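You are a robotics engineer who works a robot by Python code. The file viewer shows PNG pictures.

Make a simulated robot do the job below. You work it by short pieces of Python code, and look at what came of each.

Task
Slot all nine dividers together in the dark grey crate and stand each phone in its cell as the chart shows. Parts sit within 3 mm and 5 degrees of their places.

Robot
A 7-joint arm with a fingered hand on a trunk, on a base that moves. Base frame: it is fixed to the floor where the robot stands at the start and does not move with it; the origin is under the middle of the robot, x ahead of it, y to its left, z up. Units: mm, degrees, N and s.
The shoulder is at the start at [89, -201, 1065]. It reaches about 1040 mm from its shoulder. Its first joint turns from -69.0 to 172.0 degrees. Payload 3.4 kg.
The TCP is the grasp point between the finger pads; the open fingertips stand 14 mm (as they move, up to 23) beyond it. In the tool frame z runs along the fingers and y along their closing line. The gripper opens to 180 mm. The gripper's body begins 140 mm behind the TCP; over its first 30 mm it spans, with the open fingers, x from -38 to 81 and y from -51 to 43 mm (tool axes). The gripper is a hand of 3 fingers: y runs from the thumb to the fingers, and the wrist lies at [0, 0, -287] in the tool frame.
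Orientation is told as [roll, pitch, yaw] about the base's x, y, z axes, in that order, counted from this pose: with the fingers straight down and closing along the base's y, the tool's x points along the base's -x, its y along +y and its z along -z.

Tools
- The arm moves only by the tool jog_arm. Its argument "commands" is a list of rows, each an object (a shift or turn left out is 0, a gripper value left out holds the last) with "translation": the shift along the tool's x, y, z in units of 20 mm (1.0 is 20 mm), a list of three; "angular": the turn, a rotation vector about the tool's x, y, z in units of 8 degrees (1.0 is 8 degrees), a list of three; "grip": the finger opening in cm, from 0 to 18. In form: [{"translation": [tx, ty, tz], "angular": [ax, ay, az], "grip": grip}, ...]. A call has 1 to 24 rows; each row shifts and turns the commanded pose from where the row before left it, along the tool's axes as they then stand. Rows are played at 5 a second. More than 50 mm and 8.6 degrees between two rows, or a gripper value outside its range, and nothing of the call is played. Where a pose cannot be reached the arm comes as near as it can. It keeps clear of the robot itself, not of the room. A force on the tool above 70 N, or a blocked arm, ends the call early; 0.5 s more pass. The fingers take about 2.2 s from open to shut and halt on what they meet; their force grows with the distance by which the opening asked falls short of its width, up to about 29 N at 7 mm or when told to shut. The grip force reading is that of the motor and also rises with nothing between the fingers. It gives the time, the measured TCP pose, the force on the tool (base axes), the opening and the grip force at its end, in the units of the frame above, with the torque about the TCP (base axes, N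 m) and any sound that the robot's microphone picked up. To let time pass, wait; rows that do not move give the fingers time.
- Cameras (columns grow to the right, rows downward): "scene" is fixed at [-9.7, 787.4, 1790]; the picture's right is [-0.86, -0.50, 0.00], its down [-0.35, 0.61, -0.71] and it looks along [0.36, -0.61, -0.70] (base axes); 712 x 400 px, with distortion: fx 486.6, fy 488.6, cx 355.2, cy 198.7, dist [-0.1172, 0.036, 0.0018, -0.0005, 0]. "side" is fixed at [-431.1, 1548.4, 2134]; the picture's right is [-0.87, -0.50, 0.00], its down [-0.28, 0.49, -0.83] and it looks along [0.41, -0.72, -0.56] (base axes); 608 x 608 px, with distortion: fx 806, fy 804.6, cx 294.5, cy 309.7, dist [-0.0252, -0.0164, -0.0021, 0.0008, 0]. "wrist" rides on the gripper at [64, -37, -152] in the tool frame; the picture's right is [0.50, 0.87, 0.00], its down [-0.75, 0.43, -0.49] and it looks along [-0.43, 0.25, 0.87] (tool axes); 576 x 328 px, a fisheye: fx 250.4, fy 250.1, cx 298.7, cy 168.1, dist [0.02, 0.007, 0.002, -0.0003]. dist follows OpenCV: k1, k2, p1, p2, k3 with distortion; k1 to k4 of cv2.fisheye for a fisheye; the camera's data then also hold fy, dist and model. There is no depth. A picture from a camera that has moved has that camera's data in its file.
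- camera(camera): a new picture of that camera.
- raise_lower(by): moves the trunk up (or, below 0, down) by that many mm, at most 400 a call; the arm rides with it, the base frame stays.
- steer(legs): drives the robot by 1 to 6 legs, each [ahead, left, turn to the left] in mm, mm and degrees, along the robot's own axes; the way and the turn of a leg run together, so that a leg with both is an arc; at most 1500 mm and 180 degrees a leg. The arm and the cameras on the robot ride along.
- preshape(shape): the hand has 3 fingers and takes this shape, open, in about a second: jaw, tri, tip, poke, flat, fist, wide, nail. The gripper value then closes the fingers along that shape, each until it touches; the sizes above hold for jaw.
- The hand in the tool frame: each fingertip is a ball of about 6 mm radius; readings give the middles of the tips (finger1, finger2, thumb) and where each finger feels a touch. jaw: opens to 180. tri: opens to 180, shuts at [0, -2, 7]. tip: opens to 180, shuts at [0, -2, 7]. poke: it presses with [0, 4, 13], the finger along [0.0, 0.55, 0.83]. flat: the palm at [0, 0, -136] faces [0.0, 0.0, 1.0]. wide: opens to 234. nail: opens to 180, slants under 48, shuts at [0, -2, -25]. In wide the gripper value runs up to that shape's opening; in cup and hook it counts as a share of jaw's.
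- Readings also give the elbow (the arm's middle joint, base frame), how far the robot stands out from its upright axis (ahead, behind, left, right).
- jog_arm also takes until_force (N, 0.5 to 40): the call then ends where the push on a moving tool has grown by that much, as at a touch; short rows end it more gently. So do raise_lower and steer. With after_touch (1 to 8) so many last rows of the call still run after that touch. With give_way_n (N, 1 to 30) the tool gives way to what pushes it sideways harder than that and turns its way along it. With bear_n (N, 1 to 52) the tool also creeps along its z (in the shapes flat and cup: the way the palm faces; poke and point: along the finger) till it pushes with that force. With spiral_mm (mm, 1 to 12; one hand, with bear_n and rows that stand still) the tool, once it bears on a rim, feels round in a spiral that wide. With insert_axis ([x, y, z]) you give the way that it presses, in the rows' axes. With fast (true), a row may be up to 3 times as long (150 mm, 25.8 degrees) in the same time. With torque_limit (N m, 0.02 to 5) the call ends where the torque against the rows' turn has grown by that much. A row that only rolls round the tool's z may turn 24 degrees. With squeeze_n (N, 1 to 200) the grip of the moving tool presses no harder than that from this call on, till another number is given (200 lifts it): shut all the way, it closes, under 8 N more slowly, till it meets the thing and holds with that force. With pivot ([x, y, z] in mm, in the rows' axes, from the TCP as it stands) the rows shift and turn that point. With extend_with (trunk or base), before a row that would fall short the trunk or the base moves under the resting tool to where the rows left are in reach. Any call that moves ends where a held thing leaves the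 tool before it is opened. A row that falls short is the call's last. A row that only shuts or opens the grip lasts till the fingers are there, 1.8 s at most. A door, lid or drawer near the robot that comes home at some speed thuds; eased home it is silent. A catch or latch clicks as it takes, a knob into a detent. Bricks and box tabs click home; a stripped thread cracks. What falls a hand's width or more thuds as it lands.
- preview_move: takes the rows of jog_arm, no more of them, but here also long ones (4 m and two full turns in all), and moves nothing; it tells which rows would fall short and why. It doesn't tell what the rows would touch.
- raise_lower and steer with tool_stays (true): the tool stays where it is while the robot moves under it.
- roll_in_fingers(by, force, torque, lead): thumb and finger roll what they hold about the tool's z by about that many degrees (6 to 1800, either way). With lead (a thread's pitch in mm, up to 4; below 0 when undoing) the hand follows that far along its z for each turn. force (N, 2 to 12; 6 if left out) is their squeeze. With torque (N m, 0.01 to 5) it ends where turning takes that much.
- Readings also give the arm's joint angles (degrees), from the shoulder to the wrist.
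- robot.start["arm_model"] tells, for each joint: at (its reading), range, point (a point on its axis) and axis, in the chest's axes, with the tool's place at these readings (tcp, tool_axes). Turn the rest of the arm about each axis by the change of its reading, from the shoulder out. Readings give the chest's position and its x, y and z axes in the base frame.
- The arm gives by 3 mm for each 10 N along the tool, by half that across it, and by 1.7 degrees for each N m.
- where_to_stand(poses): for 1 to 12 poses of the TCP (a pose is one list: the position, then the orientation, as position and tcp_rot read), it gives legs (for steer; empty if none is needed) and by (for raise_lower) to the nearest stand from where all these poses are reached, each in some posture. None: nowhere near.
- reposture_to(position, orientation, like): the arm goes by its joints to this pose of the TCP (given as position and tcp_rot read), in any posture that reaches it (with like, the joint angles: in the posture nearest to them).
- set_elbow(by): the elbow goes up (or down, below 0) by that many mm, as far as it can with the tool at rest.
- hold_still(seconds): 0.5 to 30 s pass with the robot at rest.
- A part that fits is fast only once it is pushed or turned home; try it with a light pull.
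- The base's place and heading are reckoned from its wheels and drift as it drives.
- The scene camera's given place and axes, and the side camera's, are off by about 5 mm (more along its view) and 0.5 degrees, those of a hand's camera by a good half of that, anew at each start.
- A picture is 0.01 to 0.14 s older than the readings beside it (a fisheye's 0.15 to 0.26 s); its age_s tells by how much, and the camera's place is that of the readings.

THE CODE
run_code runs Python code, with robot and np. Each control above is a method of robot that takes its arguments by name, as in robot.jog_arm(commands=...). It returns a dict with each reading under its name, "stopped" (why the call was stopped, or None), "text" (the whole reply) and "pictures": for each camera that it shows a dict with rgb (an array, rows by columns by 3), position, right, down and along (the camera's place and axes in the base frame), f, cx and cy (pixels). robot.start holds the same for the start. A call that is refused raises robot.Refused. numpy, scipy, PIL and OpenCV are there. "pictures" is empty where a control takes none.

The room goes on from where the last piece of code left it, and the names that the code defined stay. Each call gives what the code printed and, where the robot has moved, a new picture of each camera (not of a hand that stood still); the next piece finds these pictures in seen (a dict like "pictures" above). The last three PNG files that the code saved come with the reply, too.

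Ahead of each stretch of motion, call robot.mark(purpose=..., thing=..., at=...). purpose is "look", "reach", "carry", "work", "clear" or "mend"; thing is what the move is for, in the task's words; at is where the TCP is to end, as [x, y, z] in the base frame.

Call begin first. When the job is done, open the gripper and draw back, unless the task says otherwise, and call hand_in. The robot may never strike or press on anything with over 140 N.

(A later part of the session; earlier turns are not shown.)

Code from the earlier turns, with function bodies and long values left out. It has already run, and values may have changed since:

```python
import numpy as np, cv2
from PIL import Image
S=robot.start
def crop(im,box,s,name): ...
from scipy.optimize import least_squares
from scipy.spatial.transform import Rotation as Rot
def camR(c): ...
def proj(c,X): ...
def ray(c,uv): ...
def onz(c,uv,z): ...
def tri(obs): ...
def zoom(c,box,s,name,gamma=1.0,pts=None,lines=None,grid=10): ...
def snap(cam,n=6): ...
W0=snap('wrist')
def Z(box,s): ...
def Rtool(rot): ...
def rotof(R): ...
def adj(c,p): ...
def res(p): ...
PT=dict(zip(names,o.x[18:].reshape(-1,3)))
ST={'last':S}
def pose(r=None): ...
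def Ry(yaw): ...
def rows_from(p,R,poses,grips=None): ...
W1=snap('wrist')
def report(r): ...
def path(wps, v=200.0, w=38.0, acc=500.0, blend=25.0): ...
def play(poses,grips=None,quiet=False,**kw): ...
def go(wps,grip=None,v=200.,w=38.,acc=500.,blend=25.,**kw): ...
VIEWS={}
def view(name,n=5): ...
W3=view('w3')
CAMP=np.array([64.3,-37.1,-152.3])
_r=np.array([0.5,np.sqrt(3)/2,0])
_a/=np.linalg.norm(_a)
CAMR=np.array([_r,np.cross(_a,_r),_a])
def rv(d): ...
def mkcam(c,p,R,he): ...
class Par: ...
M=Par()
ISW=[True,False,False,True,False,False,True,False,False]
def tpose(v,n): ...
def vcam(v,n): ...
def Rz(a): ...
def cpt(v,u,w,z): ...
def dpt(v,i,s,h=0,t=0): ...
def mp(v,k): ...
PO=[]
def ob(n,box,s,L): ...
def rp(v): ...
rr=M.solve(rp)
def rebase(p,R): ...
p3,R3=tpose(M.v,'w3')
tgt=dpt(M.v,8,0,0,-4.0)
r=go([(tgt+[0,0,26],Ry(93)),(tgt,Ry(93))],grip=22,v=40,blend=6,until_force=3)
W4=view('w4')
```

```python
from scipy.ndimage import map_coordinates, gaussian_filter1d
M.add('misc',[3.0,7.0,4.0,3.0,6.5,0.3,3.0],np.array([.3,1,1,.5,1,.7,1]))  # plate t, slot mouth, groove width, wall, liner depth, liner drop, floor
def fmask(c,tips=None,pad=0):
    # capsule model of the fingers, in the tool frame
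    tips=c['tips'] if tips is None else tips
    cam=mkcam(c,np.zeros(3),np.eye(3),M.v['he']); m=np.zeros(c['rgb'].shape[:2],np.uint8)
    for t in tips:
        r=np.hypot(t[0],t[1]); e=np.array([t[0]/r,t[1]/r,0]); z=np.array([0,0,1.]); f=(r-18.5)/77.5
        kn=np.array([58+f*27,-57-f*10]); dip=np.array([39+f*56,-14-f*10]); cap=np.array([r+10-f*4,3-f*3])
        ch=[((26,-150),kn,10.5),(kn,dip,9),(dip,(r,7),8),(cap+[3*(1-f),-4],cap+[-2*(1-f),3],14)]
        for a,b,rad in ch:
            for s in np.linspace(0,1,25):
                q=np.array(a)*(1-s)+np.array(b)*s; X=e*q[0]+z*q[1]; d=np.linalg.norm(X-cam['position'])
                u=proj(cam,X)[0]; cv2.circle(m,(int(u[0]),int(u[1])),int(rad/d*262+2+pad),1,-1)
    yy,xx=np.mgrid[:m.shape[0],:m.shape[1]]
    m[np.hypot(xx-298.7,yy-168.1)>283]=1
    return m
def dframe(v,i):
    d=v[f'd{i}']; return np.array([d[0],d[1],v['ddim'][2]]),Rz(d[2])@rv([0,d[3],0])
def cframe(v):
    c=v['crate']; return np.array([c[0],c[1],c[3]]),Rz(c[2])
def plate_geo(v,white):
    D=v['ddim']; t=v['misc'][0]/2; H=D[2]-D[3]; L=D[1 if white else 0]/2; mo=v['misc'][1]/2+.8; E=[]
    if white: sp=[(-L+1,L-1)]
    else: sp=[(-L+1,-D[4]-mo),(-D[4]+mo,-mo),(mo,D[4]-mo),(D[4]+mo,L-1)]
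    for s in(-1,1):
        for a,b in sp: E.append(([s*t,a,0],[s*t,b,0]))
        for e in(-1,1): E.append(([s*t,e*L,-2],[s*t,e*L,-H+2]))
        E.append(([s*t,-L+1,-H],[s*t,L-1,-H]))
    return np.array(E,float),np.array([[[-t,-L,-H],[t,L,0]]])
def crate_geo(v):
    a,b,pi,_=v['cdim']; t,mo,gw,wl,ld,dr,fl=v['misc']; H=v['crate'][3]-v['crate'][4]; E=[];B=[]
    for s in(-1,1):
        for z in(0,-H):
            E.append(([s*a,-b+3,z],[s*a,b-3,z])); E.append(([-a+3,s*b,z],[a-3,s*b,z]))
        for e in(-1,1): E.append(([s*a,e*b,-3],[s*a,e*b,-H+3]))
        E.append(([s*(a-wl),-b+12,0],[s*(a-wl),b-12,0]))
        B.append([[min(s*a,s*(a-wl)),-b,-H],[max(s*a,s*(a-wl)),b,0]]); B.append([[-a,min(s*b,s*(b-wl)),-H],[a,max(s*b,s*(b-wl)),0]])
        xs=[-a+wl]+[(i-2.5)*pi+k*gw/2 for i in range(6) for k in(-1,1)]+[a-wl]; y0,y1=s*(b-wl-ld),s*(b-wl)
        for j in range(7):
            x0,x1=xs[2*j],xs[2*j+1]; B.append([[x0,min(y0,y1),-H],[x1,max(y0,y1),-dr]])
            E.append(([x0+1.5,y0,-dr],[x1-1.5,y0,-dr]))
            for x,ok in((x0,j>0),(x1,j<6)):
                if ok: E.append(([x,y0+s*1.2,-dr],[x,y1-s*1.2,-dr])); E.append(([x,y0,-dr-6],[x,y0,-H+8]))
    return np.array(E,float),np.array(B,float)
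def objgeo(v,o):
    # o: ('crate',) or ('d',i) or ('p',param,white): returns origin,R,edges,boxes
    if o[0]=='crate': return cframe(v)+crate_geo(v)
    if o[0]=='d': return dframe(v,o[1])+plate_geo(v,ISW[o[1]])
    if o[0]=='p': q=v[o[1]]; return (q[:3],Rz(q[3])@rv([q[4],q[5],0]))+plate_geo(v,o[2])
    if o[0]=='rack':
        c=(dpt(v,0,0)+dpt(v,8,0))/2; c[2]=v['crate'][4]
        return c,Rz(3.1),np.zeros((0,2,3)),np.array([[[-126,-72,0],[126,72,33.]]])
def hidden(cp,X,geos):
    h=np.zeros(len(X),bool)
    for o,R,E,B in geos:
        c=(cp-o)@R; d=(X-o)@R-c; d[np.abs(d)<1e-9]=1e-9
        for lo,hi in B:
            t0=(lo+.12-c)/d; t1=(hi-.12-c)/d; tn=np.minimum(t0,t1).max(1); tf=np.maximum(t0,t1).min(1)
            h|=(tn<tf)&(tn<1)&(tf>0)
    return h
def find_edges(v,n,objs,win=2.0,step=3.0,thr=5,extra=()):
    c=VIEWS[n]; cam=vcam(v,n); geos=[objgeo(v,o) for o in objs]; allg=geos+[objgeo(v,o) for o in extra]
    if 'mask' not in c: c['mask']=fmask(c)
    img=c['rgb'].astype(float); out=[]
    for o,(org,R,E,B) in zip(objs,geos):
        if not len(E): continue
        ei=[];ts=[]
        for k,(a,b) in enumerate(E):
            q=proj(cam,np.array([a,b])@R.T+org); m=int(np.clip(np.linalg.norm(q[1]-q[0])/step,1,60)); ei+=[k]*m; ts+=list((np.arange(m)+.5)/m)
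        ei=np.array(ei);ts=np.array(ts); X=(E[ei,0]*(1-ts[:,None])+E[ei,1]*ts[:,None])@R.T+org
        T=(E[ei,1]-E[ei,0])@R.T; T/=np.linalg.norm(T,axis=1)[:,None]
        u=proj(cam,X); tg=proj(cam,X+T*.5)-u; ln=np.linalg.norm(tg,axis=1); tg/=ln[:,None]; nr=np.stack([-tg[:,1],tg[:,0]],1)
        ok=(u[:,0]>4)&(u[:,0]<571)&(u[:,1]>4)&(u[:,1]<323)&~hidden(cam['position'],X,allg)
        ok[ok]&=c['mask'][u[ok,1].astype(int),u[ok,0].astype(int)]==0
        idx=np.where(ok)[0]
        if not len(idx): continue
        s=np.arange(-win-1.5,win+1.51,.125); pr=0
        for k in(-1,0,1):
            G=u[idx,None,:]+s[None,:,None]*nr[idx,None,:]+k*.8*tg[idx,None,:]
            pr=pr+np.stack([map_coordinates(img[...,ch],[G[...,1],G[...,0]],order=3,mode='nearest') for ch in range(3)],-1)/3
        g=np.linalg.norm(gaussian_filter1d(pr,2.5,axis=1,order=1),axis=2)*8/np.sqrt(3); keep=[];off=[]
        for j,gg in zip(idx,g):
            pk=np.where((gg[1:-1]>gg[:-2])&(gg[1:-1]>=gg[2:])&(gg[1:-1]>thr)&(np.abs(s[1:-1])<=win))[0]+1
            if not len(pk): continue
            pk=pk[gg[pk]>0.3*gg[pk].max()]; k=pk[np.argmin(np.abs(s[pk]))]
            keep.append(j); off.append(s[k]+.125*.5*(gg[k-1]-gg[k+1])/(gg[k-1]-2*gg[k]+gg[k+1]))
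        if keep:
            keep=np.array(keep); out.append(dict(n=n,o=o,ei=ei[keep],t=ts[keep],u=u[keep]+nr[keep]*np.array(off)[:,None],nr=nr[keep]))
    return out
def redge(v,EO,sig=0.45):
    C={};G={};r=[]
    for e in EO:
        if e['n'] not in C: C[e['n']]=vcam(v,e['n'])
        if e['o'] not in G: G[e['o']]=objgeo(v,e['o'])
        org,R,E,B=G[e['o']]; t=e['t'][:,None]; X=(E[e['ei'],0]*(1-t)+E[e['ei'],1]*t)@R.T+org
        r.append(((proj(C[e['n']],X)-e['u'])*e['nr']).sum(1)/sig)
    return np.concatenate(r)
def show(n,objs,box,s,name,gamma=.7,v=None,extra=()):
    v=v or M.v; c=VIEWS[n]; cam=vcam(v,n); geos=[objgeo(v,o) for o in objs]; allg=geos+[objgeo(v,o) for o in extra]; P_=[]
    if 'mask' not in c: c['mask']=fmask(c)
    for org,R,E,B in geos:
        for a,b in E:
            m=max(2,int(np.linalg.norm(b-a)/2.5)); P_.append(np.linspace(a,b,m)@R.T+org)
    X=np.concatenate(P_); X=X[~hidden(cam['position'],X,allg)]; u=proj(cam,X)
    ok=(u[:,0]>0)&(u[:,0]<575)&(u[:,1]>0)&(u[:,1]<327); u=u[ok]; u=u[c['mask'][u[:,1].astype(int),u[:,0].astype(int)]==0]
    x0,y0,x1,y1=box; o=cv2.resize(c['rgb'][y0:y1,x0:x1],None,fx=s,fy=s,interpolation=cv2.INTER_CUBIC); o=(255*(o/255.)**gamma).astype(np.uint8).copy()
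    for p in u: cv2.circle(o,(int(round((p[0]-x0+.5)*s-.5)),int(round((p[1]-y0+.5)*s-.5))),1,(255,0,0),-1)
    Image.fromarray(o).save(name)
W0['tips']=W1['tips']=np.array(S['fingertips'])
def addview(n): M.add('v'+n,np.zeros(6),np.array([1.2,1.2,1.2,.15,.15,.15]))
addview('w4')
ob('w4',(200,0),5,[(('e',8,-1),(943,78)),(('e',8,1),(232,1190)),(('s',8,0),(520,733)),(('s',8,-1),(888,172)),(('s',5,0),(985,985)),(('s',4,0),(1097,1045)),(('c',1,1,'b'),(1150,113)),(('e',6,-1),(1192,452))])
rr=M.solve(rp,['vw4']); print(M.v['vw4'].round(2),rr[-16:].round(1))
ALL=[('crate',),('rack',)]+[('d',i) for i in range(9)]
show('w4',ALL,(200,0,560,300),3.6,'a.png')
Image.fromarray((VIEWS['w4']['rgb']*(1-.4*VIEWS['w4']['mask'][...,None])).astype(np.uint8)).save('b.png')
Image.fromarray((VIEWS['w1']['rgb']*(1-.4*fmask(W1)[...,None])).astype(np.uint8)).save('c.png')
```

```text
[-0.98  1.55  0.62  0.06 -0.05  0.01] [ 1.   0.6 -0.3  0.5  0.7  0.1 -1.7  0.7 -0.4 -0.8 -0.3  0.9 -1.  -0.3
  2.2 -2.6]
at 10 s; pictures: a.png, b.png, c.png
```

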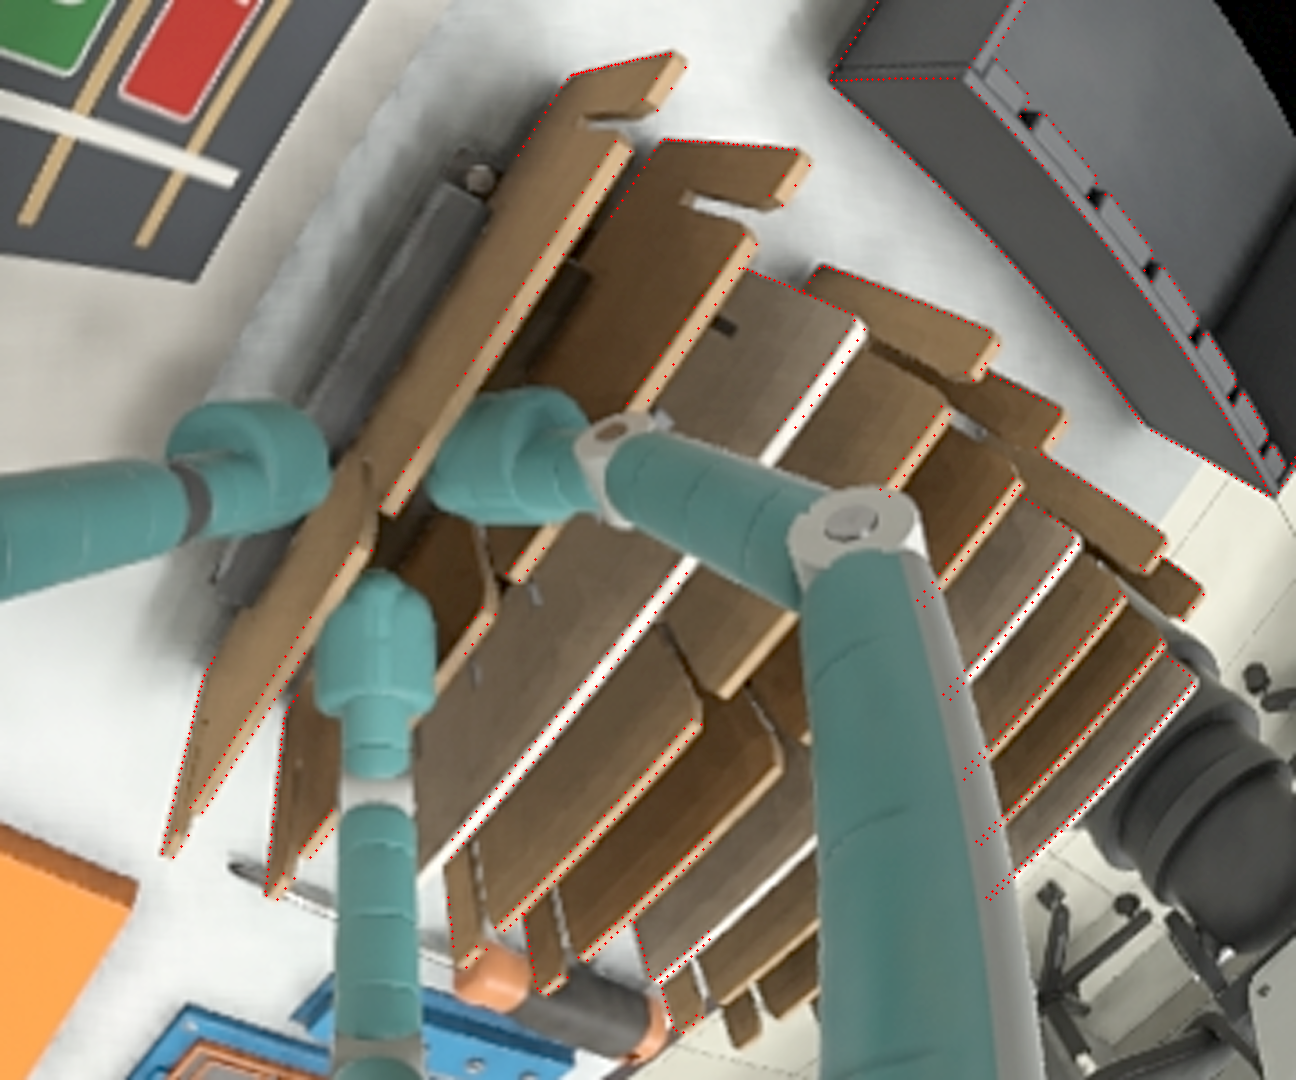

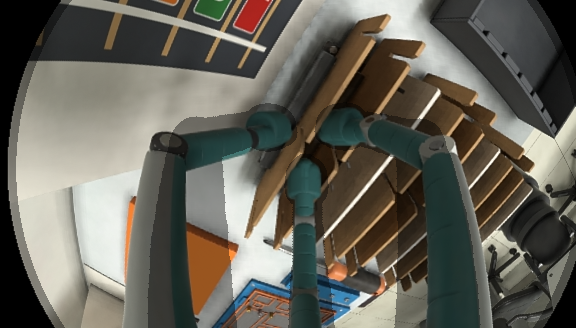

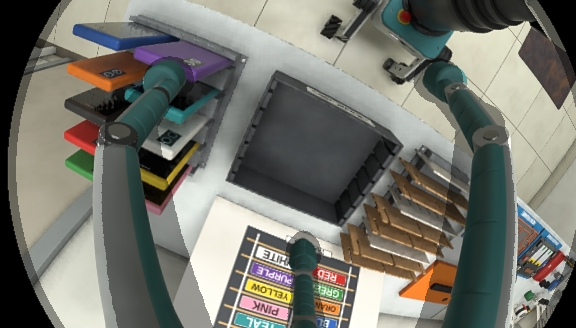

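```python
def onradial(c,uv,ang):
    cam=mkcam(c,np.zeros(3),np.eye(3),M.v['he']); d=ray(cam,uv); e=np.array([np.cos(np.radians(ang)),np.sin(np.radians(ang)),0]); n=np.cross([0,0,1],e)
    X=cam['position']-d*(cam['position']@n)/(d@n); return np.array([X@e,X[2]]).round(1)
for uv,a in [((168,148),-90),((437,150),30),((153,300),-90),((463,300),30),((250,138),-90),((374,130),30)]: print(uv,onradial(W4,uv,a))
for uv,a in [((118,138),-90),((492,141),30),((135,300),-90),((481,300),30),((160,95),-90),((457,92),30)]: print(uv,onradial(W1,uv,a))
```

```text
(168, 148) [ 65.6 -68.3]
(437, 150) [ 61.7 -66.6]
(153, 300) [  43.4 -127. ]
(463, 300) [  40.6 -127.4]
(250, 138) [ 36.3 -24.8]
(374, 130) [ 44.3 -22.4]
(118, 138) [ 84.2 -77.8]
(492, 141) [ 82.  -78.6]
(135, 300) [  47.2 -129. ]
(481, 300) [  44.5 -129.5]
(160, 95) [ 93.4 -26.9]
(457, 92) [ 98.4 -27.1]
at 10 s; pictures: none, as the robot has not moved
```

```python
def fmask(c,tips=None,pad=0):
    tips=c['tips'] if tips is None else tips
    cam=mkcam(c,np.zeros(3),np.eye(3),M.v['he']); m=np.zeros(c['rgb'].shape[:2],np.uint8)
    for t in tips:
        r=np.hypot(t[0],t[1]); e=np.array([t[0]/r,t[1]/r,0]); z=np.array([0,0,1.]); f=(r-17.5)/78.5
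        kn=np.array([63.6+f*19.5,-66.5-f*11]); dip=np.array([40+f*56,-21-f*5]); cap=np.array([r+11-f*5,2-f*2])
        ch=[((33,-150),kn,8.5),(kn,dip,8.3),(dip,(r,7),7.5),(cap+[3*(1-f),-4],cap+[-2*(1-f),3],13.5)]
        for a,b,rad in ch:
            for s in np.linspace(0,1,25):
                q=np.array(a)*(1-s)+np.array(b)*s; X=e*q[0]+z*q[1]; d=np.linalg.norm(X-cam['position'])
                u=proj(cam,X)[0]; cv2.circle(m,(int(u[0]),int(u[1])),int(rad/d*255+2+pad),1,-1)
    yy,xx=np.mgrid[:m.shape[0],:m.shape[1]]
    m[np.hypot(xx-298.7,yy-168.1)>283]=1
    return m
for c in VIEWS.values(): c['mask']=fmask(c)
import time; t0=time.time()
VO={'w0':[('crate',)],'w1':ALL,'w2':ALL,'w3':ALL,'w4':ALL}
for it in range(3):
    EO=sum([find_edges(M.v,n,VO[n],win=[2,1.5,1.2][it]) for n in VO],[])
    rr=M.solve(lambda v:np.r_[redge(v,EO,0.6),rp(v)*.7],nfev=8); e=redge(M.v,EO,1); print(len(e),np.sqrt(np.mean(e**2)),np.median(np.abs(e)),time.time()-t0)
np.set_printoptions(suppress=True,linewidth=160)
for n in M.v: print(n,M.v[n].round(2),M.sd[n].round(2))
for n in VO: p,R=tpose(M.v,n); print(n,p.round(2),rotof(R).round(2),'cmd',(VIEWS[n]['cp']-p).round(2),'meas',(VIEWS[n]['mp']-p).round(2),'camdata',(VIEWS[n]['position']-R@CAMP-p).round(2))
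Image.fromarray((VIEWS['w4']['rgb']*(1-.4*VIEWS['w4']['mask'][...,None])).astype(np.uint8)).save('b.png')
show('w1',ALL,(215,55,485,295),5,'a.png')
```

```text
4063 0.5323987327680495 0.18353700394021835 27.243115186691284
4042 0.3982284510538064 0.13918679949849536 54.62597370147705
3958 0.30879784177383196 0.1265819000227701 77.95313143730164
he [-4.22 -1.49 -0.01  0.18 -0.14  0.24] [0.97 1.15 1.91 0.07 0.07 0.16]
crate [495.92   1.82   2.94 828.02 766.07] [0.92 0.95 0.16 2.15 2.28]
cdim [ 87.24 104.64  27.23   6.76] [0.34 0.41 0.11 0.23]
ddim [200.66 165.65 848.1  768.24  85.47] [0.81 0.7  2.12 2.29 0.45]
d0 [401.02 243.95   2.9    0.43] [0.74 0.8  0.19 0.27]
d1 [429.28 245.21   2.81  -0.27] [0.75 0.81 0.18 0.23]
d2 [457.4  246.58   2.8   -0.29] [0.79 0.82 0.18 0.3 ]
d3 [485.56 248.22   2.83   0.11] [0.84 0.85 0.18 0.32]
d4 [513.78 249.5    2.86  -0.13] [0.89 0.88 0.17 0.19]
d5 [541.91 250.9    2.84  -0.26] [0.96 0.92 0.17 0.17]
d6 [570.1  252.36   2.85  -0.23] [1.04 0.97 0.17 0.22]
d7 [598.32 253.82   2.82  -0.21] [1.12 1.01 0.16 0.12]
d8 [626.46 255.09   2.81  -0.18] [1.2  1.07 0.16 0.11]
vw1 [ 0.1  -0.61 -0.04  0.06 -0.1   0.07] [0.73 0.73 0.5  0.08 0.08 0.07]
vw2 [ 0.11 -0.01 -0.93 -0.01 -0.08  0.01] [0.6  0.59 0.44 0.08 0.09 0.06]
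vw3 [-0.28 -0.1   0.95 -0.09  0.06 -0.08] [0.59 0.61 0.48 0.07 0.07 0.07]
vw0 [-1.02  0.79 -0.27 -0.06  0.05  0.1 ] [1.01 1.08 0.54 0.09 0.09 0.09]
misc [3.17 7.   4.85 2.91 7.13 1.74 3.  ] [0.03 1.   0.17 0.09 0.12 0.14 1.  ]
vw4 [-0.44  1.51  0.85  0.01 -0.01 -0.08] [0.61 0.62 0.56 0.07 0.07 0.07]
w0 [ 377.28 -233.41  992.43] [-0.16  0.15  0.1 ] cmd [ 1.02 -0.79  0.27] meas [ 1.02 -0.79  0.27] camdata [ 0.45 -1.01 -0.61]
w1 [417.1  -61.11 991.26] [ 0.11 -0.05  0.3 ] cmd [-0.3   1.21  0.74] meas [-0.1   0.61  0.04] camdata [-0.27  1.93  1.16]
w2 [497.91  44.59 956.17] [-0.03 -0.12 70.01] cmd [-0.91  0.91  0.03] meas [-0.11  0.01  0.93] camdata [0.59 0.79 1.15]
w3 [613.62 255.9  894.95] [ 0.16  0.03 92.82] cmd [ 0.38 -0.4  -0.75] meas [ 0.28  0.1  -0.95] camdata [-0.67  0.69  0.82]
w4 [624.76 256.31 846.95] [ 0.09 -0.06 92.82] cmd [-2.82 -1.05  0.05] meas [ 0.44 -1.51 -0.85] camdata [-0.62 -0.47  0.47]
at 10 s; pictures: b.png, a.png
```

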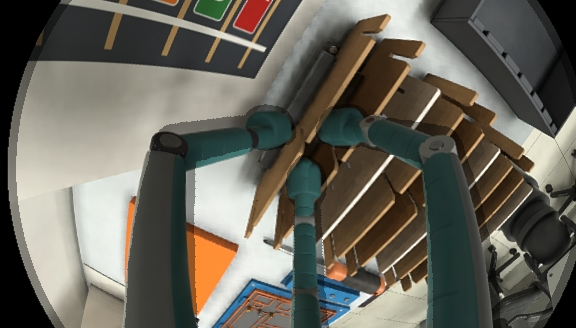

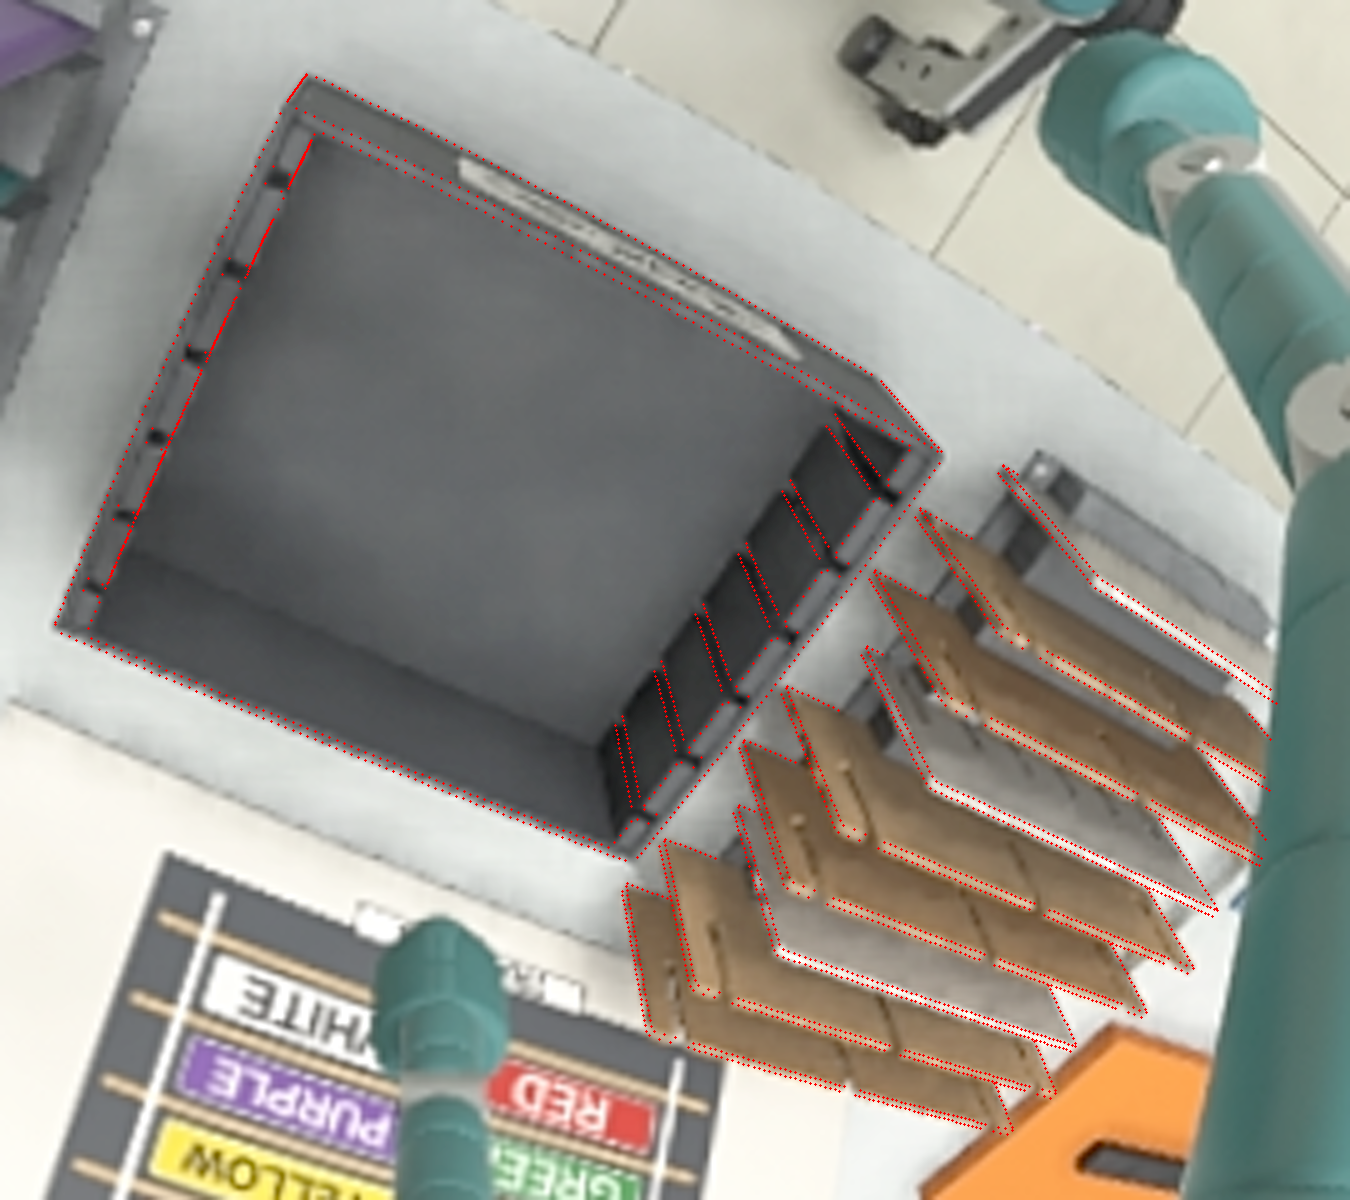

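```python
ST['p']=ST['p']+np.array([3.0,0.5,0.0])   # commanded pose, in the fitted frame
for n in ('w2','w3','w4'): VIEWS[n]['cp']=VIEWS[n]['cp']+np.array([3.0,0.5,0])
robot.mark(purpose='reach',thing='far brown divider',at=[623.4,255.3,847])
q=ST['p']+np.array([-1.5,-0.5,0])
r=play([(q,ST['R'])]*4,[14,0,0,0],squeeze_n=15)
print(r['text'])
W5=view('w5'); addview('w5')
zoom(W5,(200,0,440,250),5,'c.png',0.7)
```

```text
t 12.6 pos [622.7, 253.6, 846.2] rot [0.1, -0.1, 92.8] | meas-cmd [-0.7 -1.7 -0.8] [ 0.09  0.1  -0.2 ] | F [1.0, 0.5, -0.5] T [-0.02, -0.02, 0.02] w 3.4 ff 11.0 stop None
time_s: 12.6
position: [622.7, 253.6, 846.2]
tcp_rot: [0.1, -0.1, 92.8]
contact_force: [1.0, 0.5, -0.5]
mean force: [0.03, 0.19, 0.46]
wrist_torque: [-0.02, -0.02, 0.02]
width: 3.4
finger_force: 11.0
shape: jaw
fingertips: [[4.3, 2.6, 6.4], [-3.4, 2.7, 7.2], [0.9, -8.2, 7.0]]
touch: [-, -, [0.0, -5.2, 7.3]]
joint angles: [109.0, 12.7, -87.7, 78.6, -85.3, 94.6, 63.6]
elbow: [508.4, -80.9, 1105.8]
joints allow a turn about the tool's z of: [110.0, -230.0]
trunk travel left (down, up): [-175.0, 367.0]
robot x, y, heading: [37.8, 171.0, -0.0]
stands out: [694.0, 277.0, 267.0, 326.0]
chest position: [112.3, 168.6, 1069.7]
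chest axes: [[0.9724, 0.0038, -0.2332], [-0.0034, 1.0, 0.0021], [0.2332, -0.0013, 0.9724]]
at 13 s; pictures: scene, wrist, side, c.png
```

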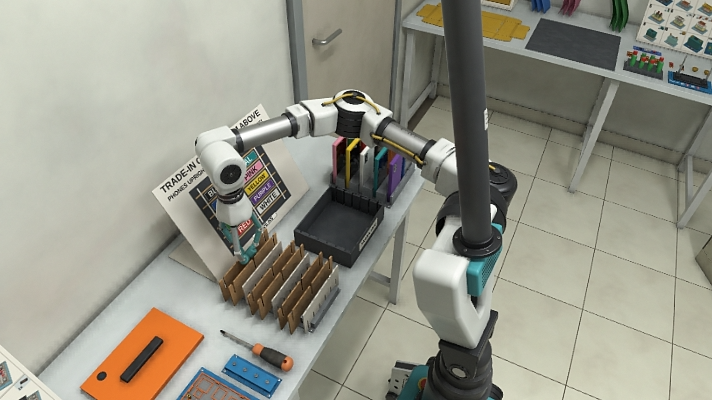

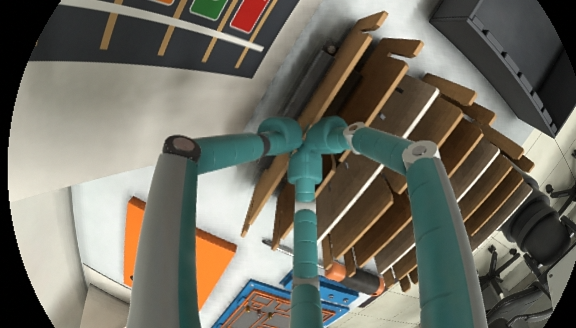

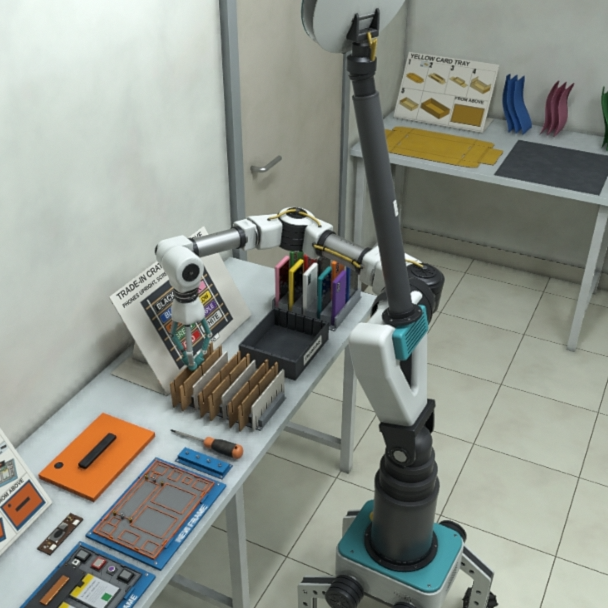

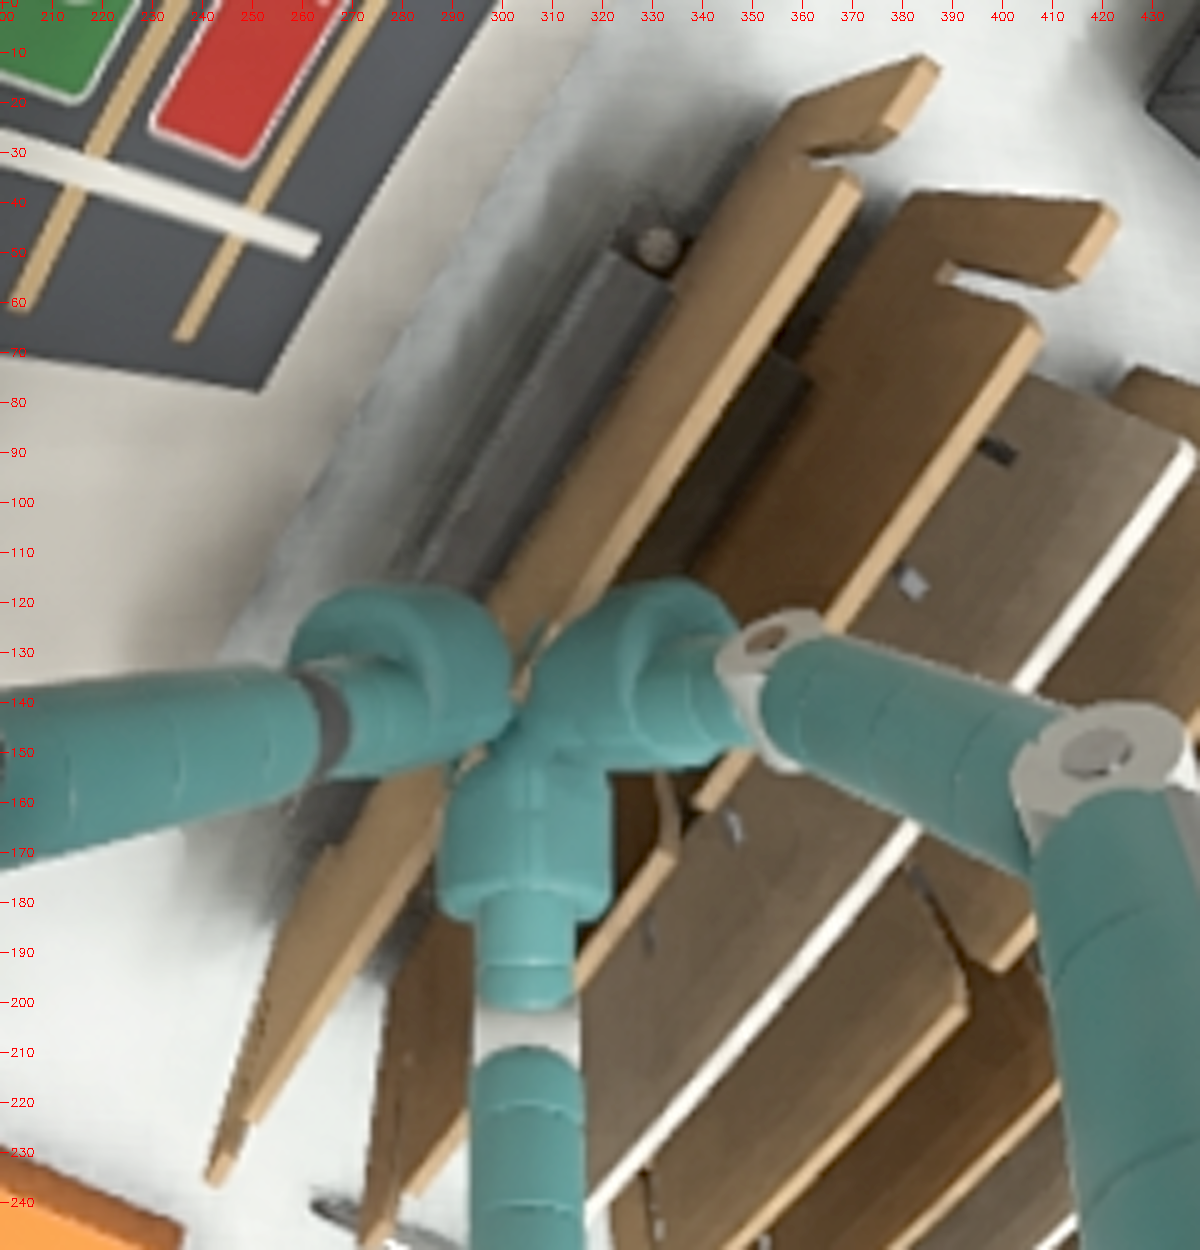

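```python
robot.mark(purpose='carry',thing='brown divider 1',at=[432,-1.5,920])
r=go([(ST['p']+[0,0,26],ST['R'])],v=60)
print(r['text'])
W6=view('w6'); addview('w6')
zoom(W6,(200,0,440,250),5,'c.png',0.7)
```

```text
t 13.9 pos [622.5, 256.1, 874.2] rot [0.2, -0.2, 92.8] | meas-cmd [-0.9  0.8  1.2] [ 0.19  0.21 -0.2 ] | F [1.0, -0.6, -0.4] T [0.03, 0.0, -0.02] w 3.6 ff 14.9 stop None
time_s: 13.9
position: [622.5, 256.1, 874.2]
tcp_rot: [0.2, -0.2, 92.8]
contact_force: [1.0, -0.6, -0.4]
wrist_torque: [0.03, 0.0, -0.02]
width: 3.6
finger_force: 14.9
shape: jaw
fingertips: [[4.2, 2.7, 7.1], [-3.2, 2.8, 6.5], [-0.4, -7.2, 6.5]]
touch: [-, -, [0.2, -3.6, 6.7]]
joint angles: [111.0, 12.2, -86.5, 77.5, -83.8, 96.6, 63.3]
elbow: [508.2, -78.3, 1121.7]
joints allow a turn about the tool's z of: [110.0, -230.0]
trunk travel left (down, up): [-175.0, 367.0]
robot x, y, heading: [37.8, 171.0, -0.0]
stands out: [695.0, 277.0, 267.0, 324.0]
chest position: [112.3, 168.6, 1069.7]
chest axes: [[0.9724, 0.0038, -0.2332], [-0.0034, 1.0, 0.0021], [0.2332, -0.0013, 0.9724]]
at 14 s; pictures: scene, wrist, side, c.png
```

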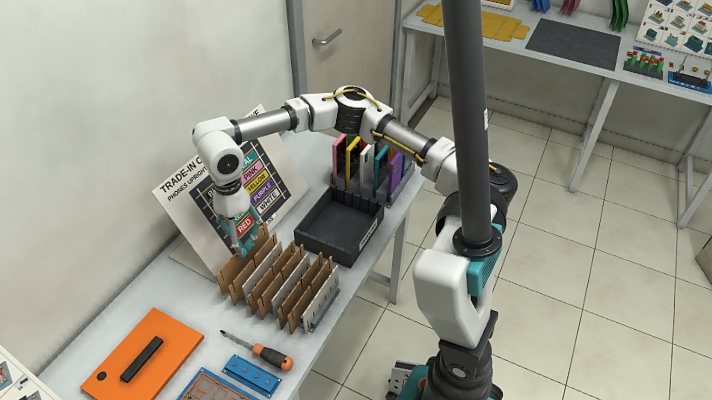

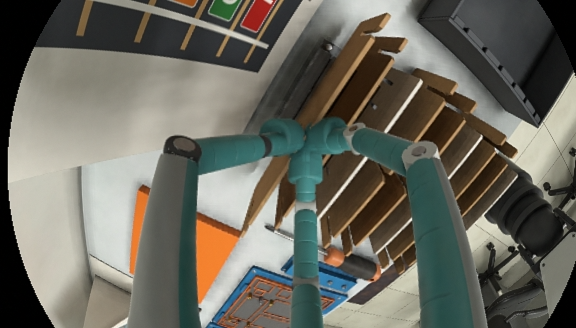

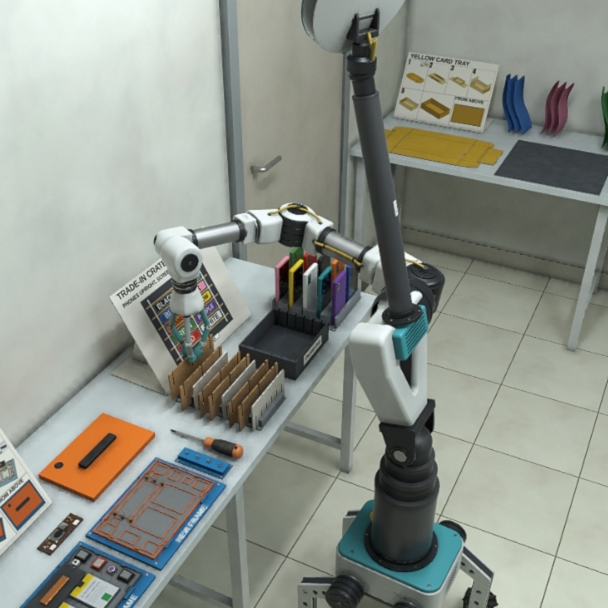

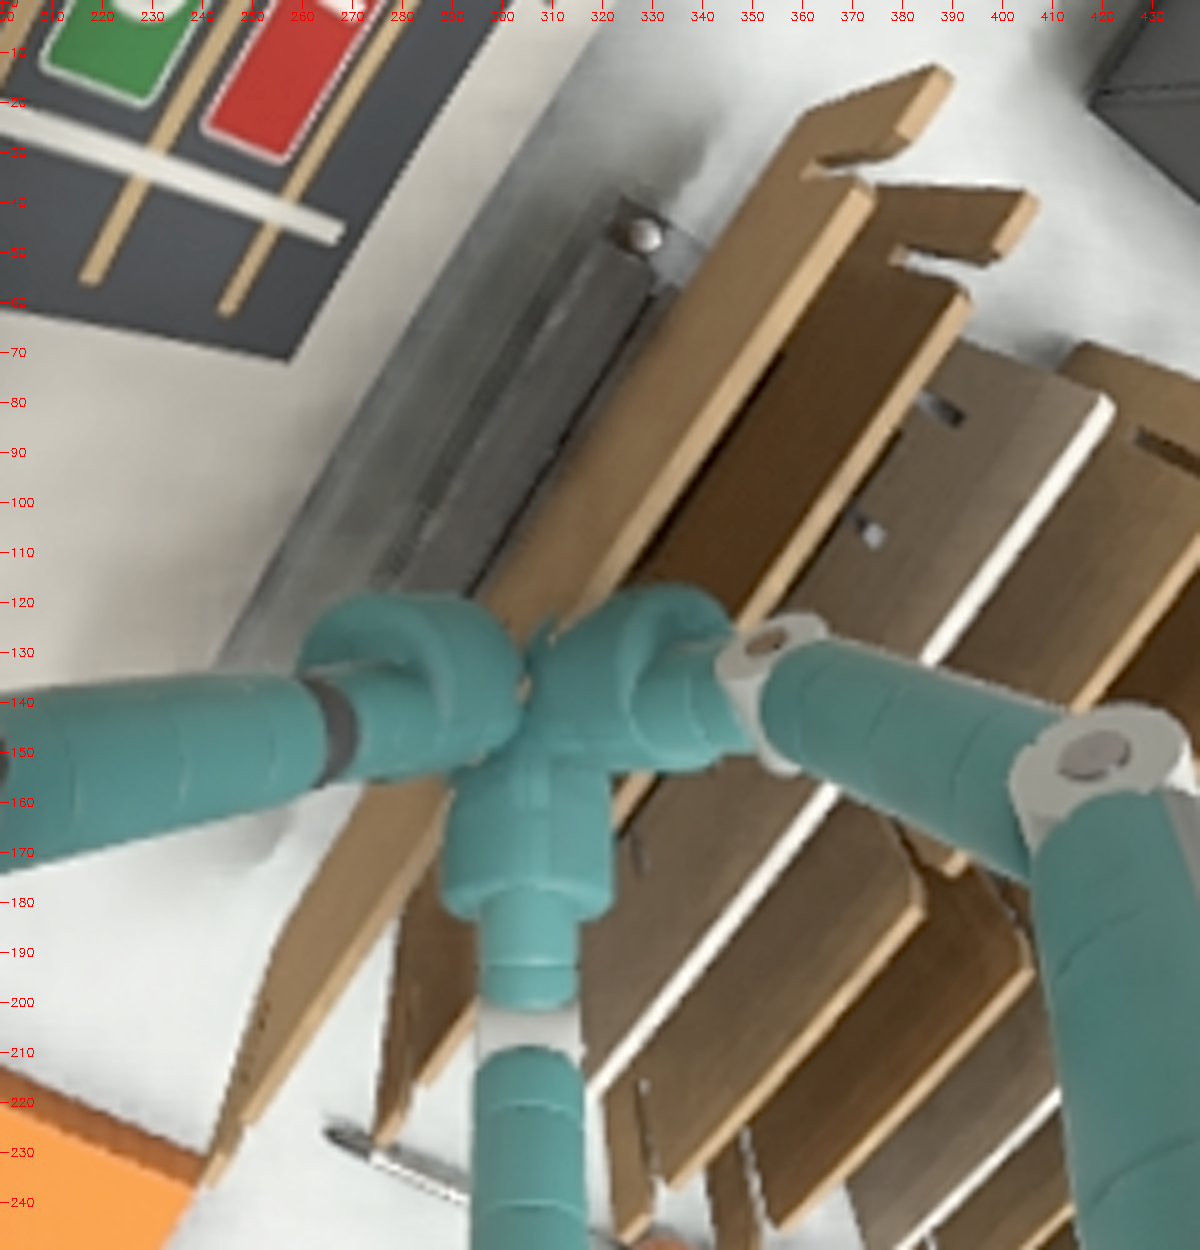

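```python
def groove(i,z,v=None):
    v=v or M.v; return cpt(v,(i-2.5)*v['cdim'][2],0,z)
g=groove(0,917)+np.array([-2.5,0,0])
p=ST['p']
r=go([([p[0],p[1],944],ST['R']),([g[0]+10,g[1]+15,944],Ry(93)),(g,Ry(93))],v=170,acc=300,blend=18)
print(r['text'])
W7=view('w7'); addview('w7')
zoom(W7,(180,0,480,260),4.5,'c.png',0.6)
```

```text
t 17.4 pos [422.8, -3.2, 917.3] rot [0.1, -0.2, 92.8] | meas-cmd [-2.6 -1.5  0.3] [ 0.19  0.11 -0.2 ] | F [-0.2, -0.5, -0.7] T [0.0, 0.01, 0.0] w 4.6 ff 15.4 stop None
time_s: 17.4
position: [422.8, -3.2, 917.3]
tcp_rot: [0.1, -0.2, 92.8]
contact_force: [-0.2, -0.5, -0.7]
wrist_torque: [0.0, 0.01, 0.0]
width: 4.6
finger_force: 15.4
shape: jaw
fingertips: [[4.0, 2.1, 6.1], [-1.6, 2.4, 5.4], [0.0, -4.3, 3.8]]
touch: [-, -, [-0.9, -4.2, 8.2]]
joint angles: [118.4, 58.0, -81.5, 128.0, -70.6, 101.6, 70.0]
elbow: [351.9, -337.0, 1125.9]
joints allow a turn about the tool's z of: [110.0, -240.0]
trunk travel left (down, up): [-175.0, 367.0]
robot x, y, heading: [37.8, 171.0, -0.0]
stands out: [496.0, 277.0, 267.0, 587.0]
chest position: [112.8, 166.5, 1066.0]
chest axes: [[0.9714, 0.0044, -0.2375], [-0.0034, 1.0, 0.0046], [0.2375, -0.0037, 0.9714]]
at 17 s; pictures: scene, wrist, side, c.png
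```

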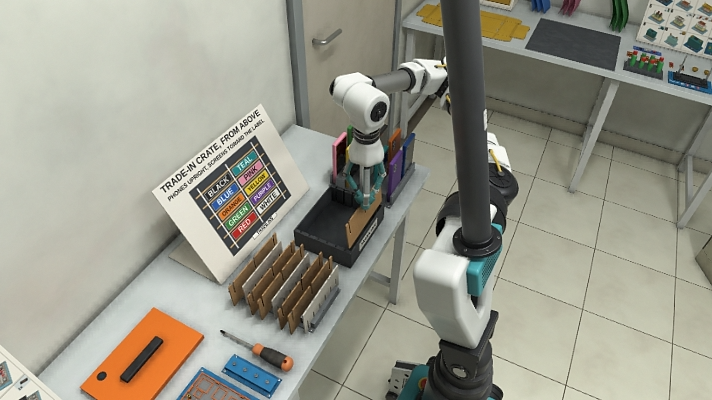

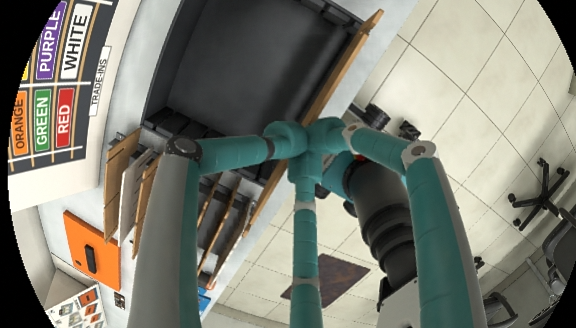

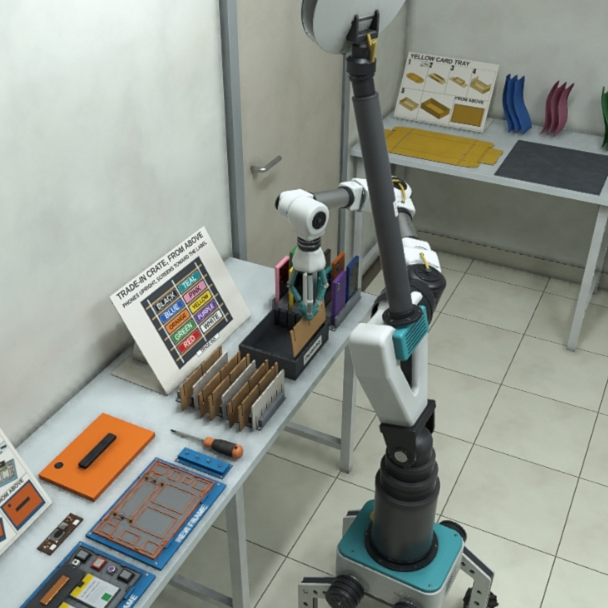

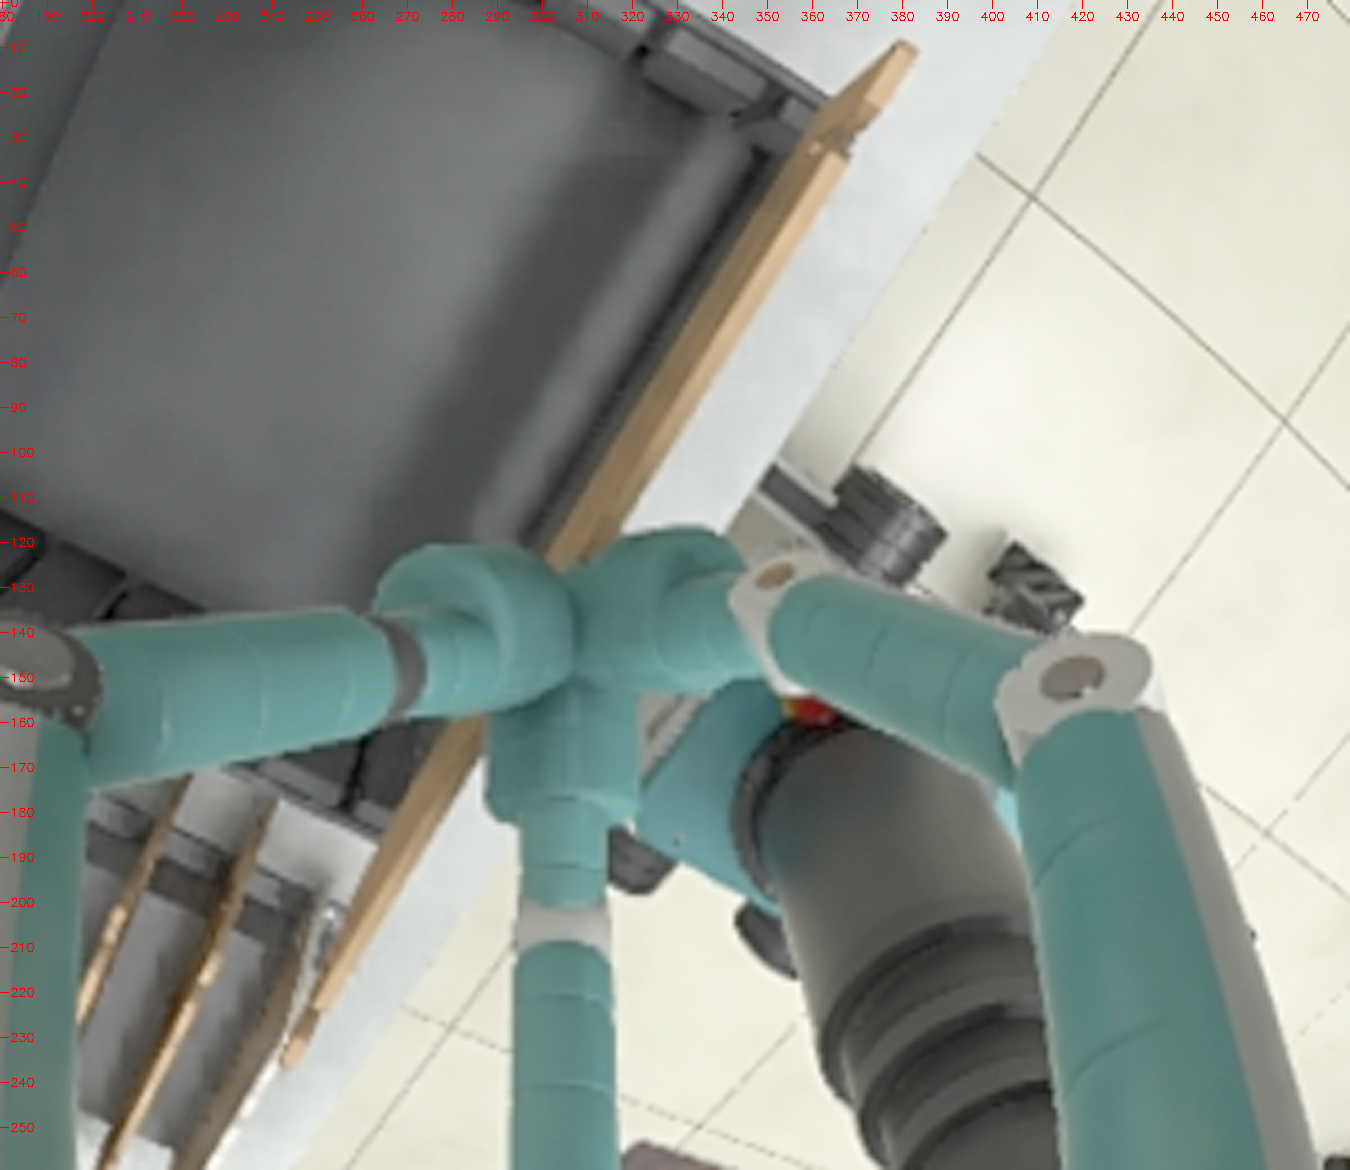

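```python
SC7=snap('scene',2); SD7=snap('side',2)
zoom(SC7,(325,165,400,270),10,'a.png',0.7)
zoom(W7,(300,0,400,70),12,'b.png',0.55)
zoom(W7,(220,140,310,250),10,'c.png',0.55)
```

```text
at 17 s; pictures: a.png, b.png, c.png
```

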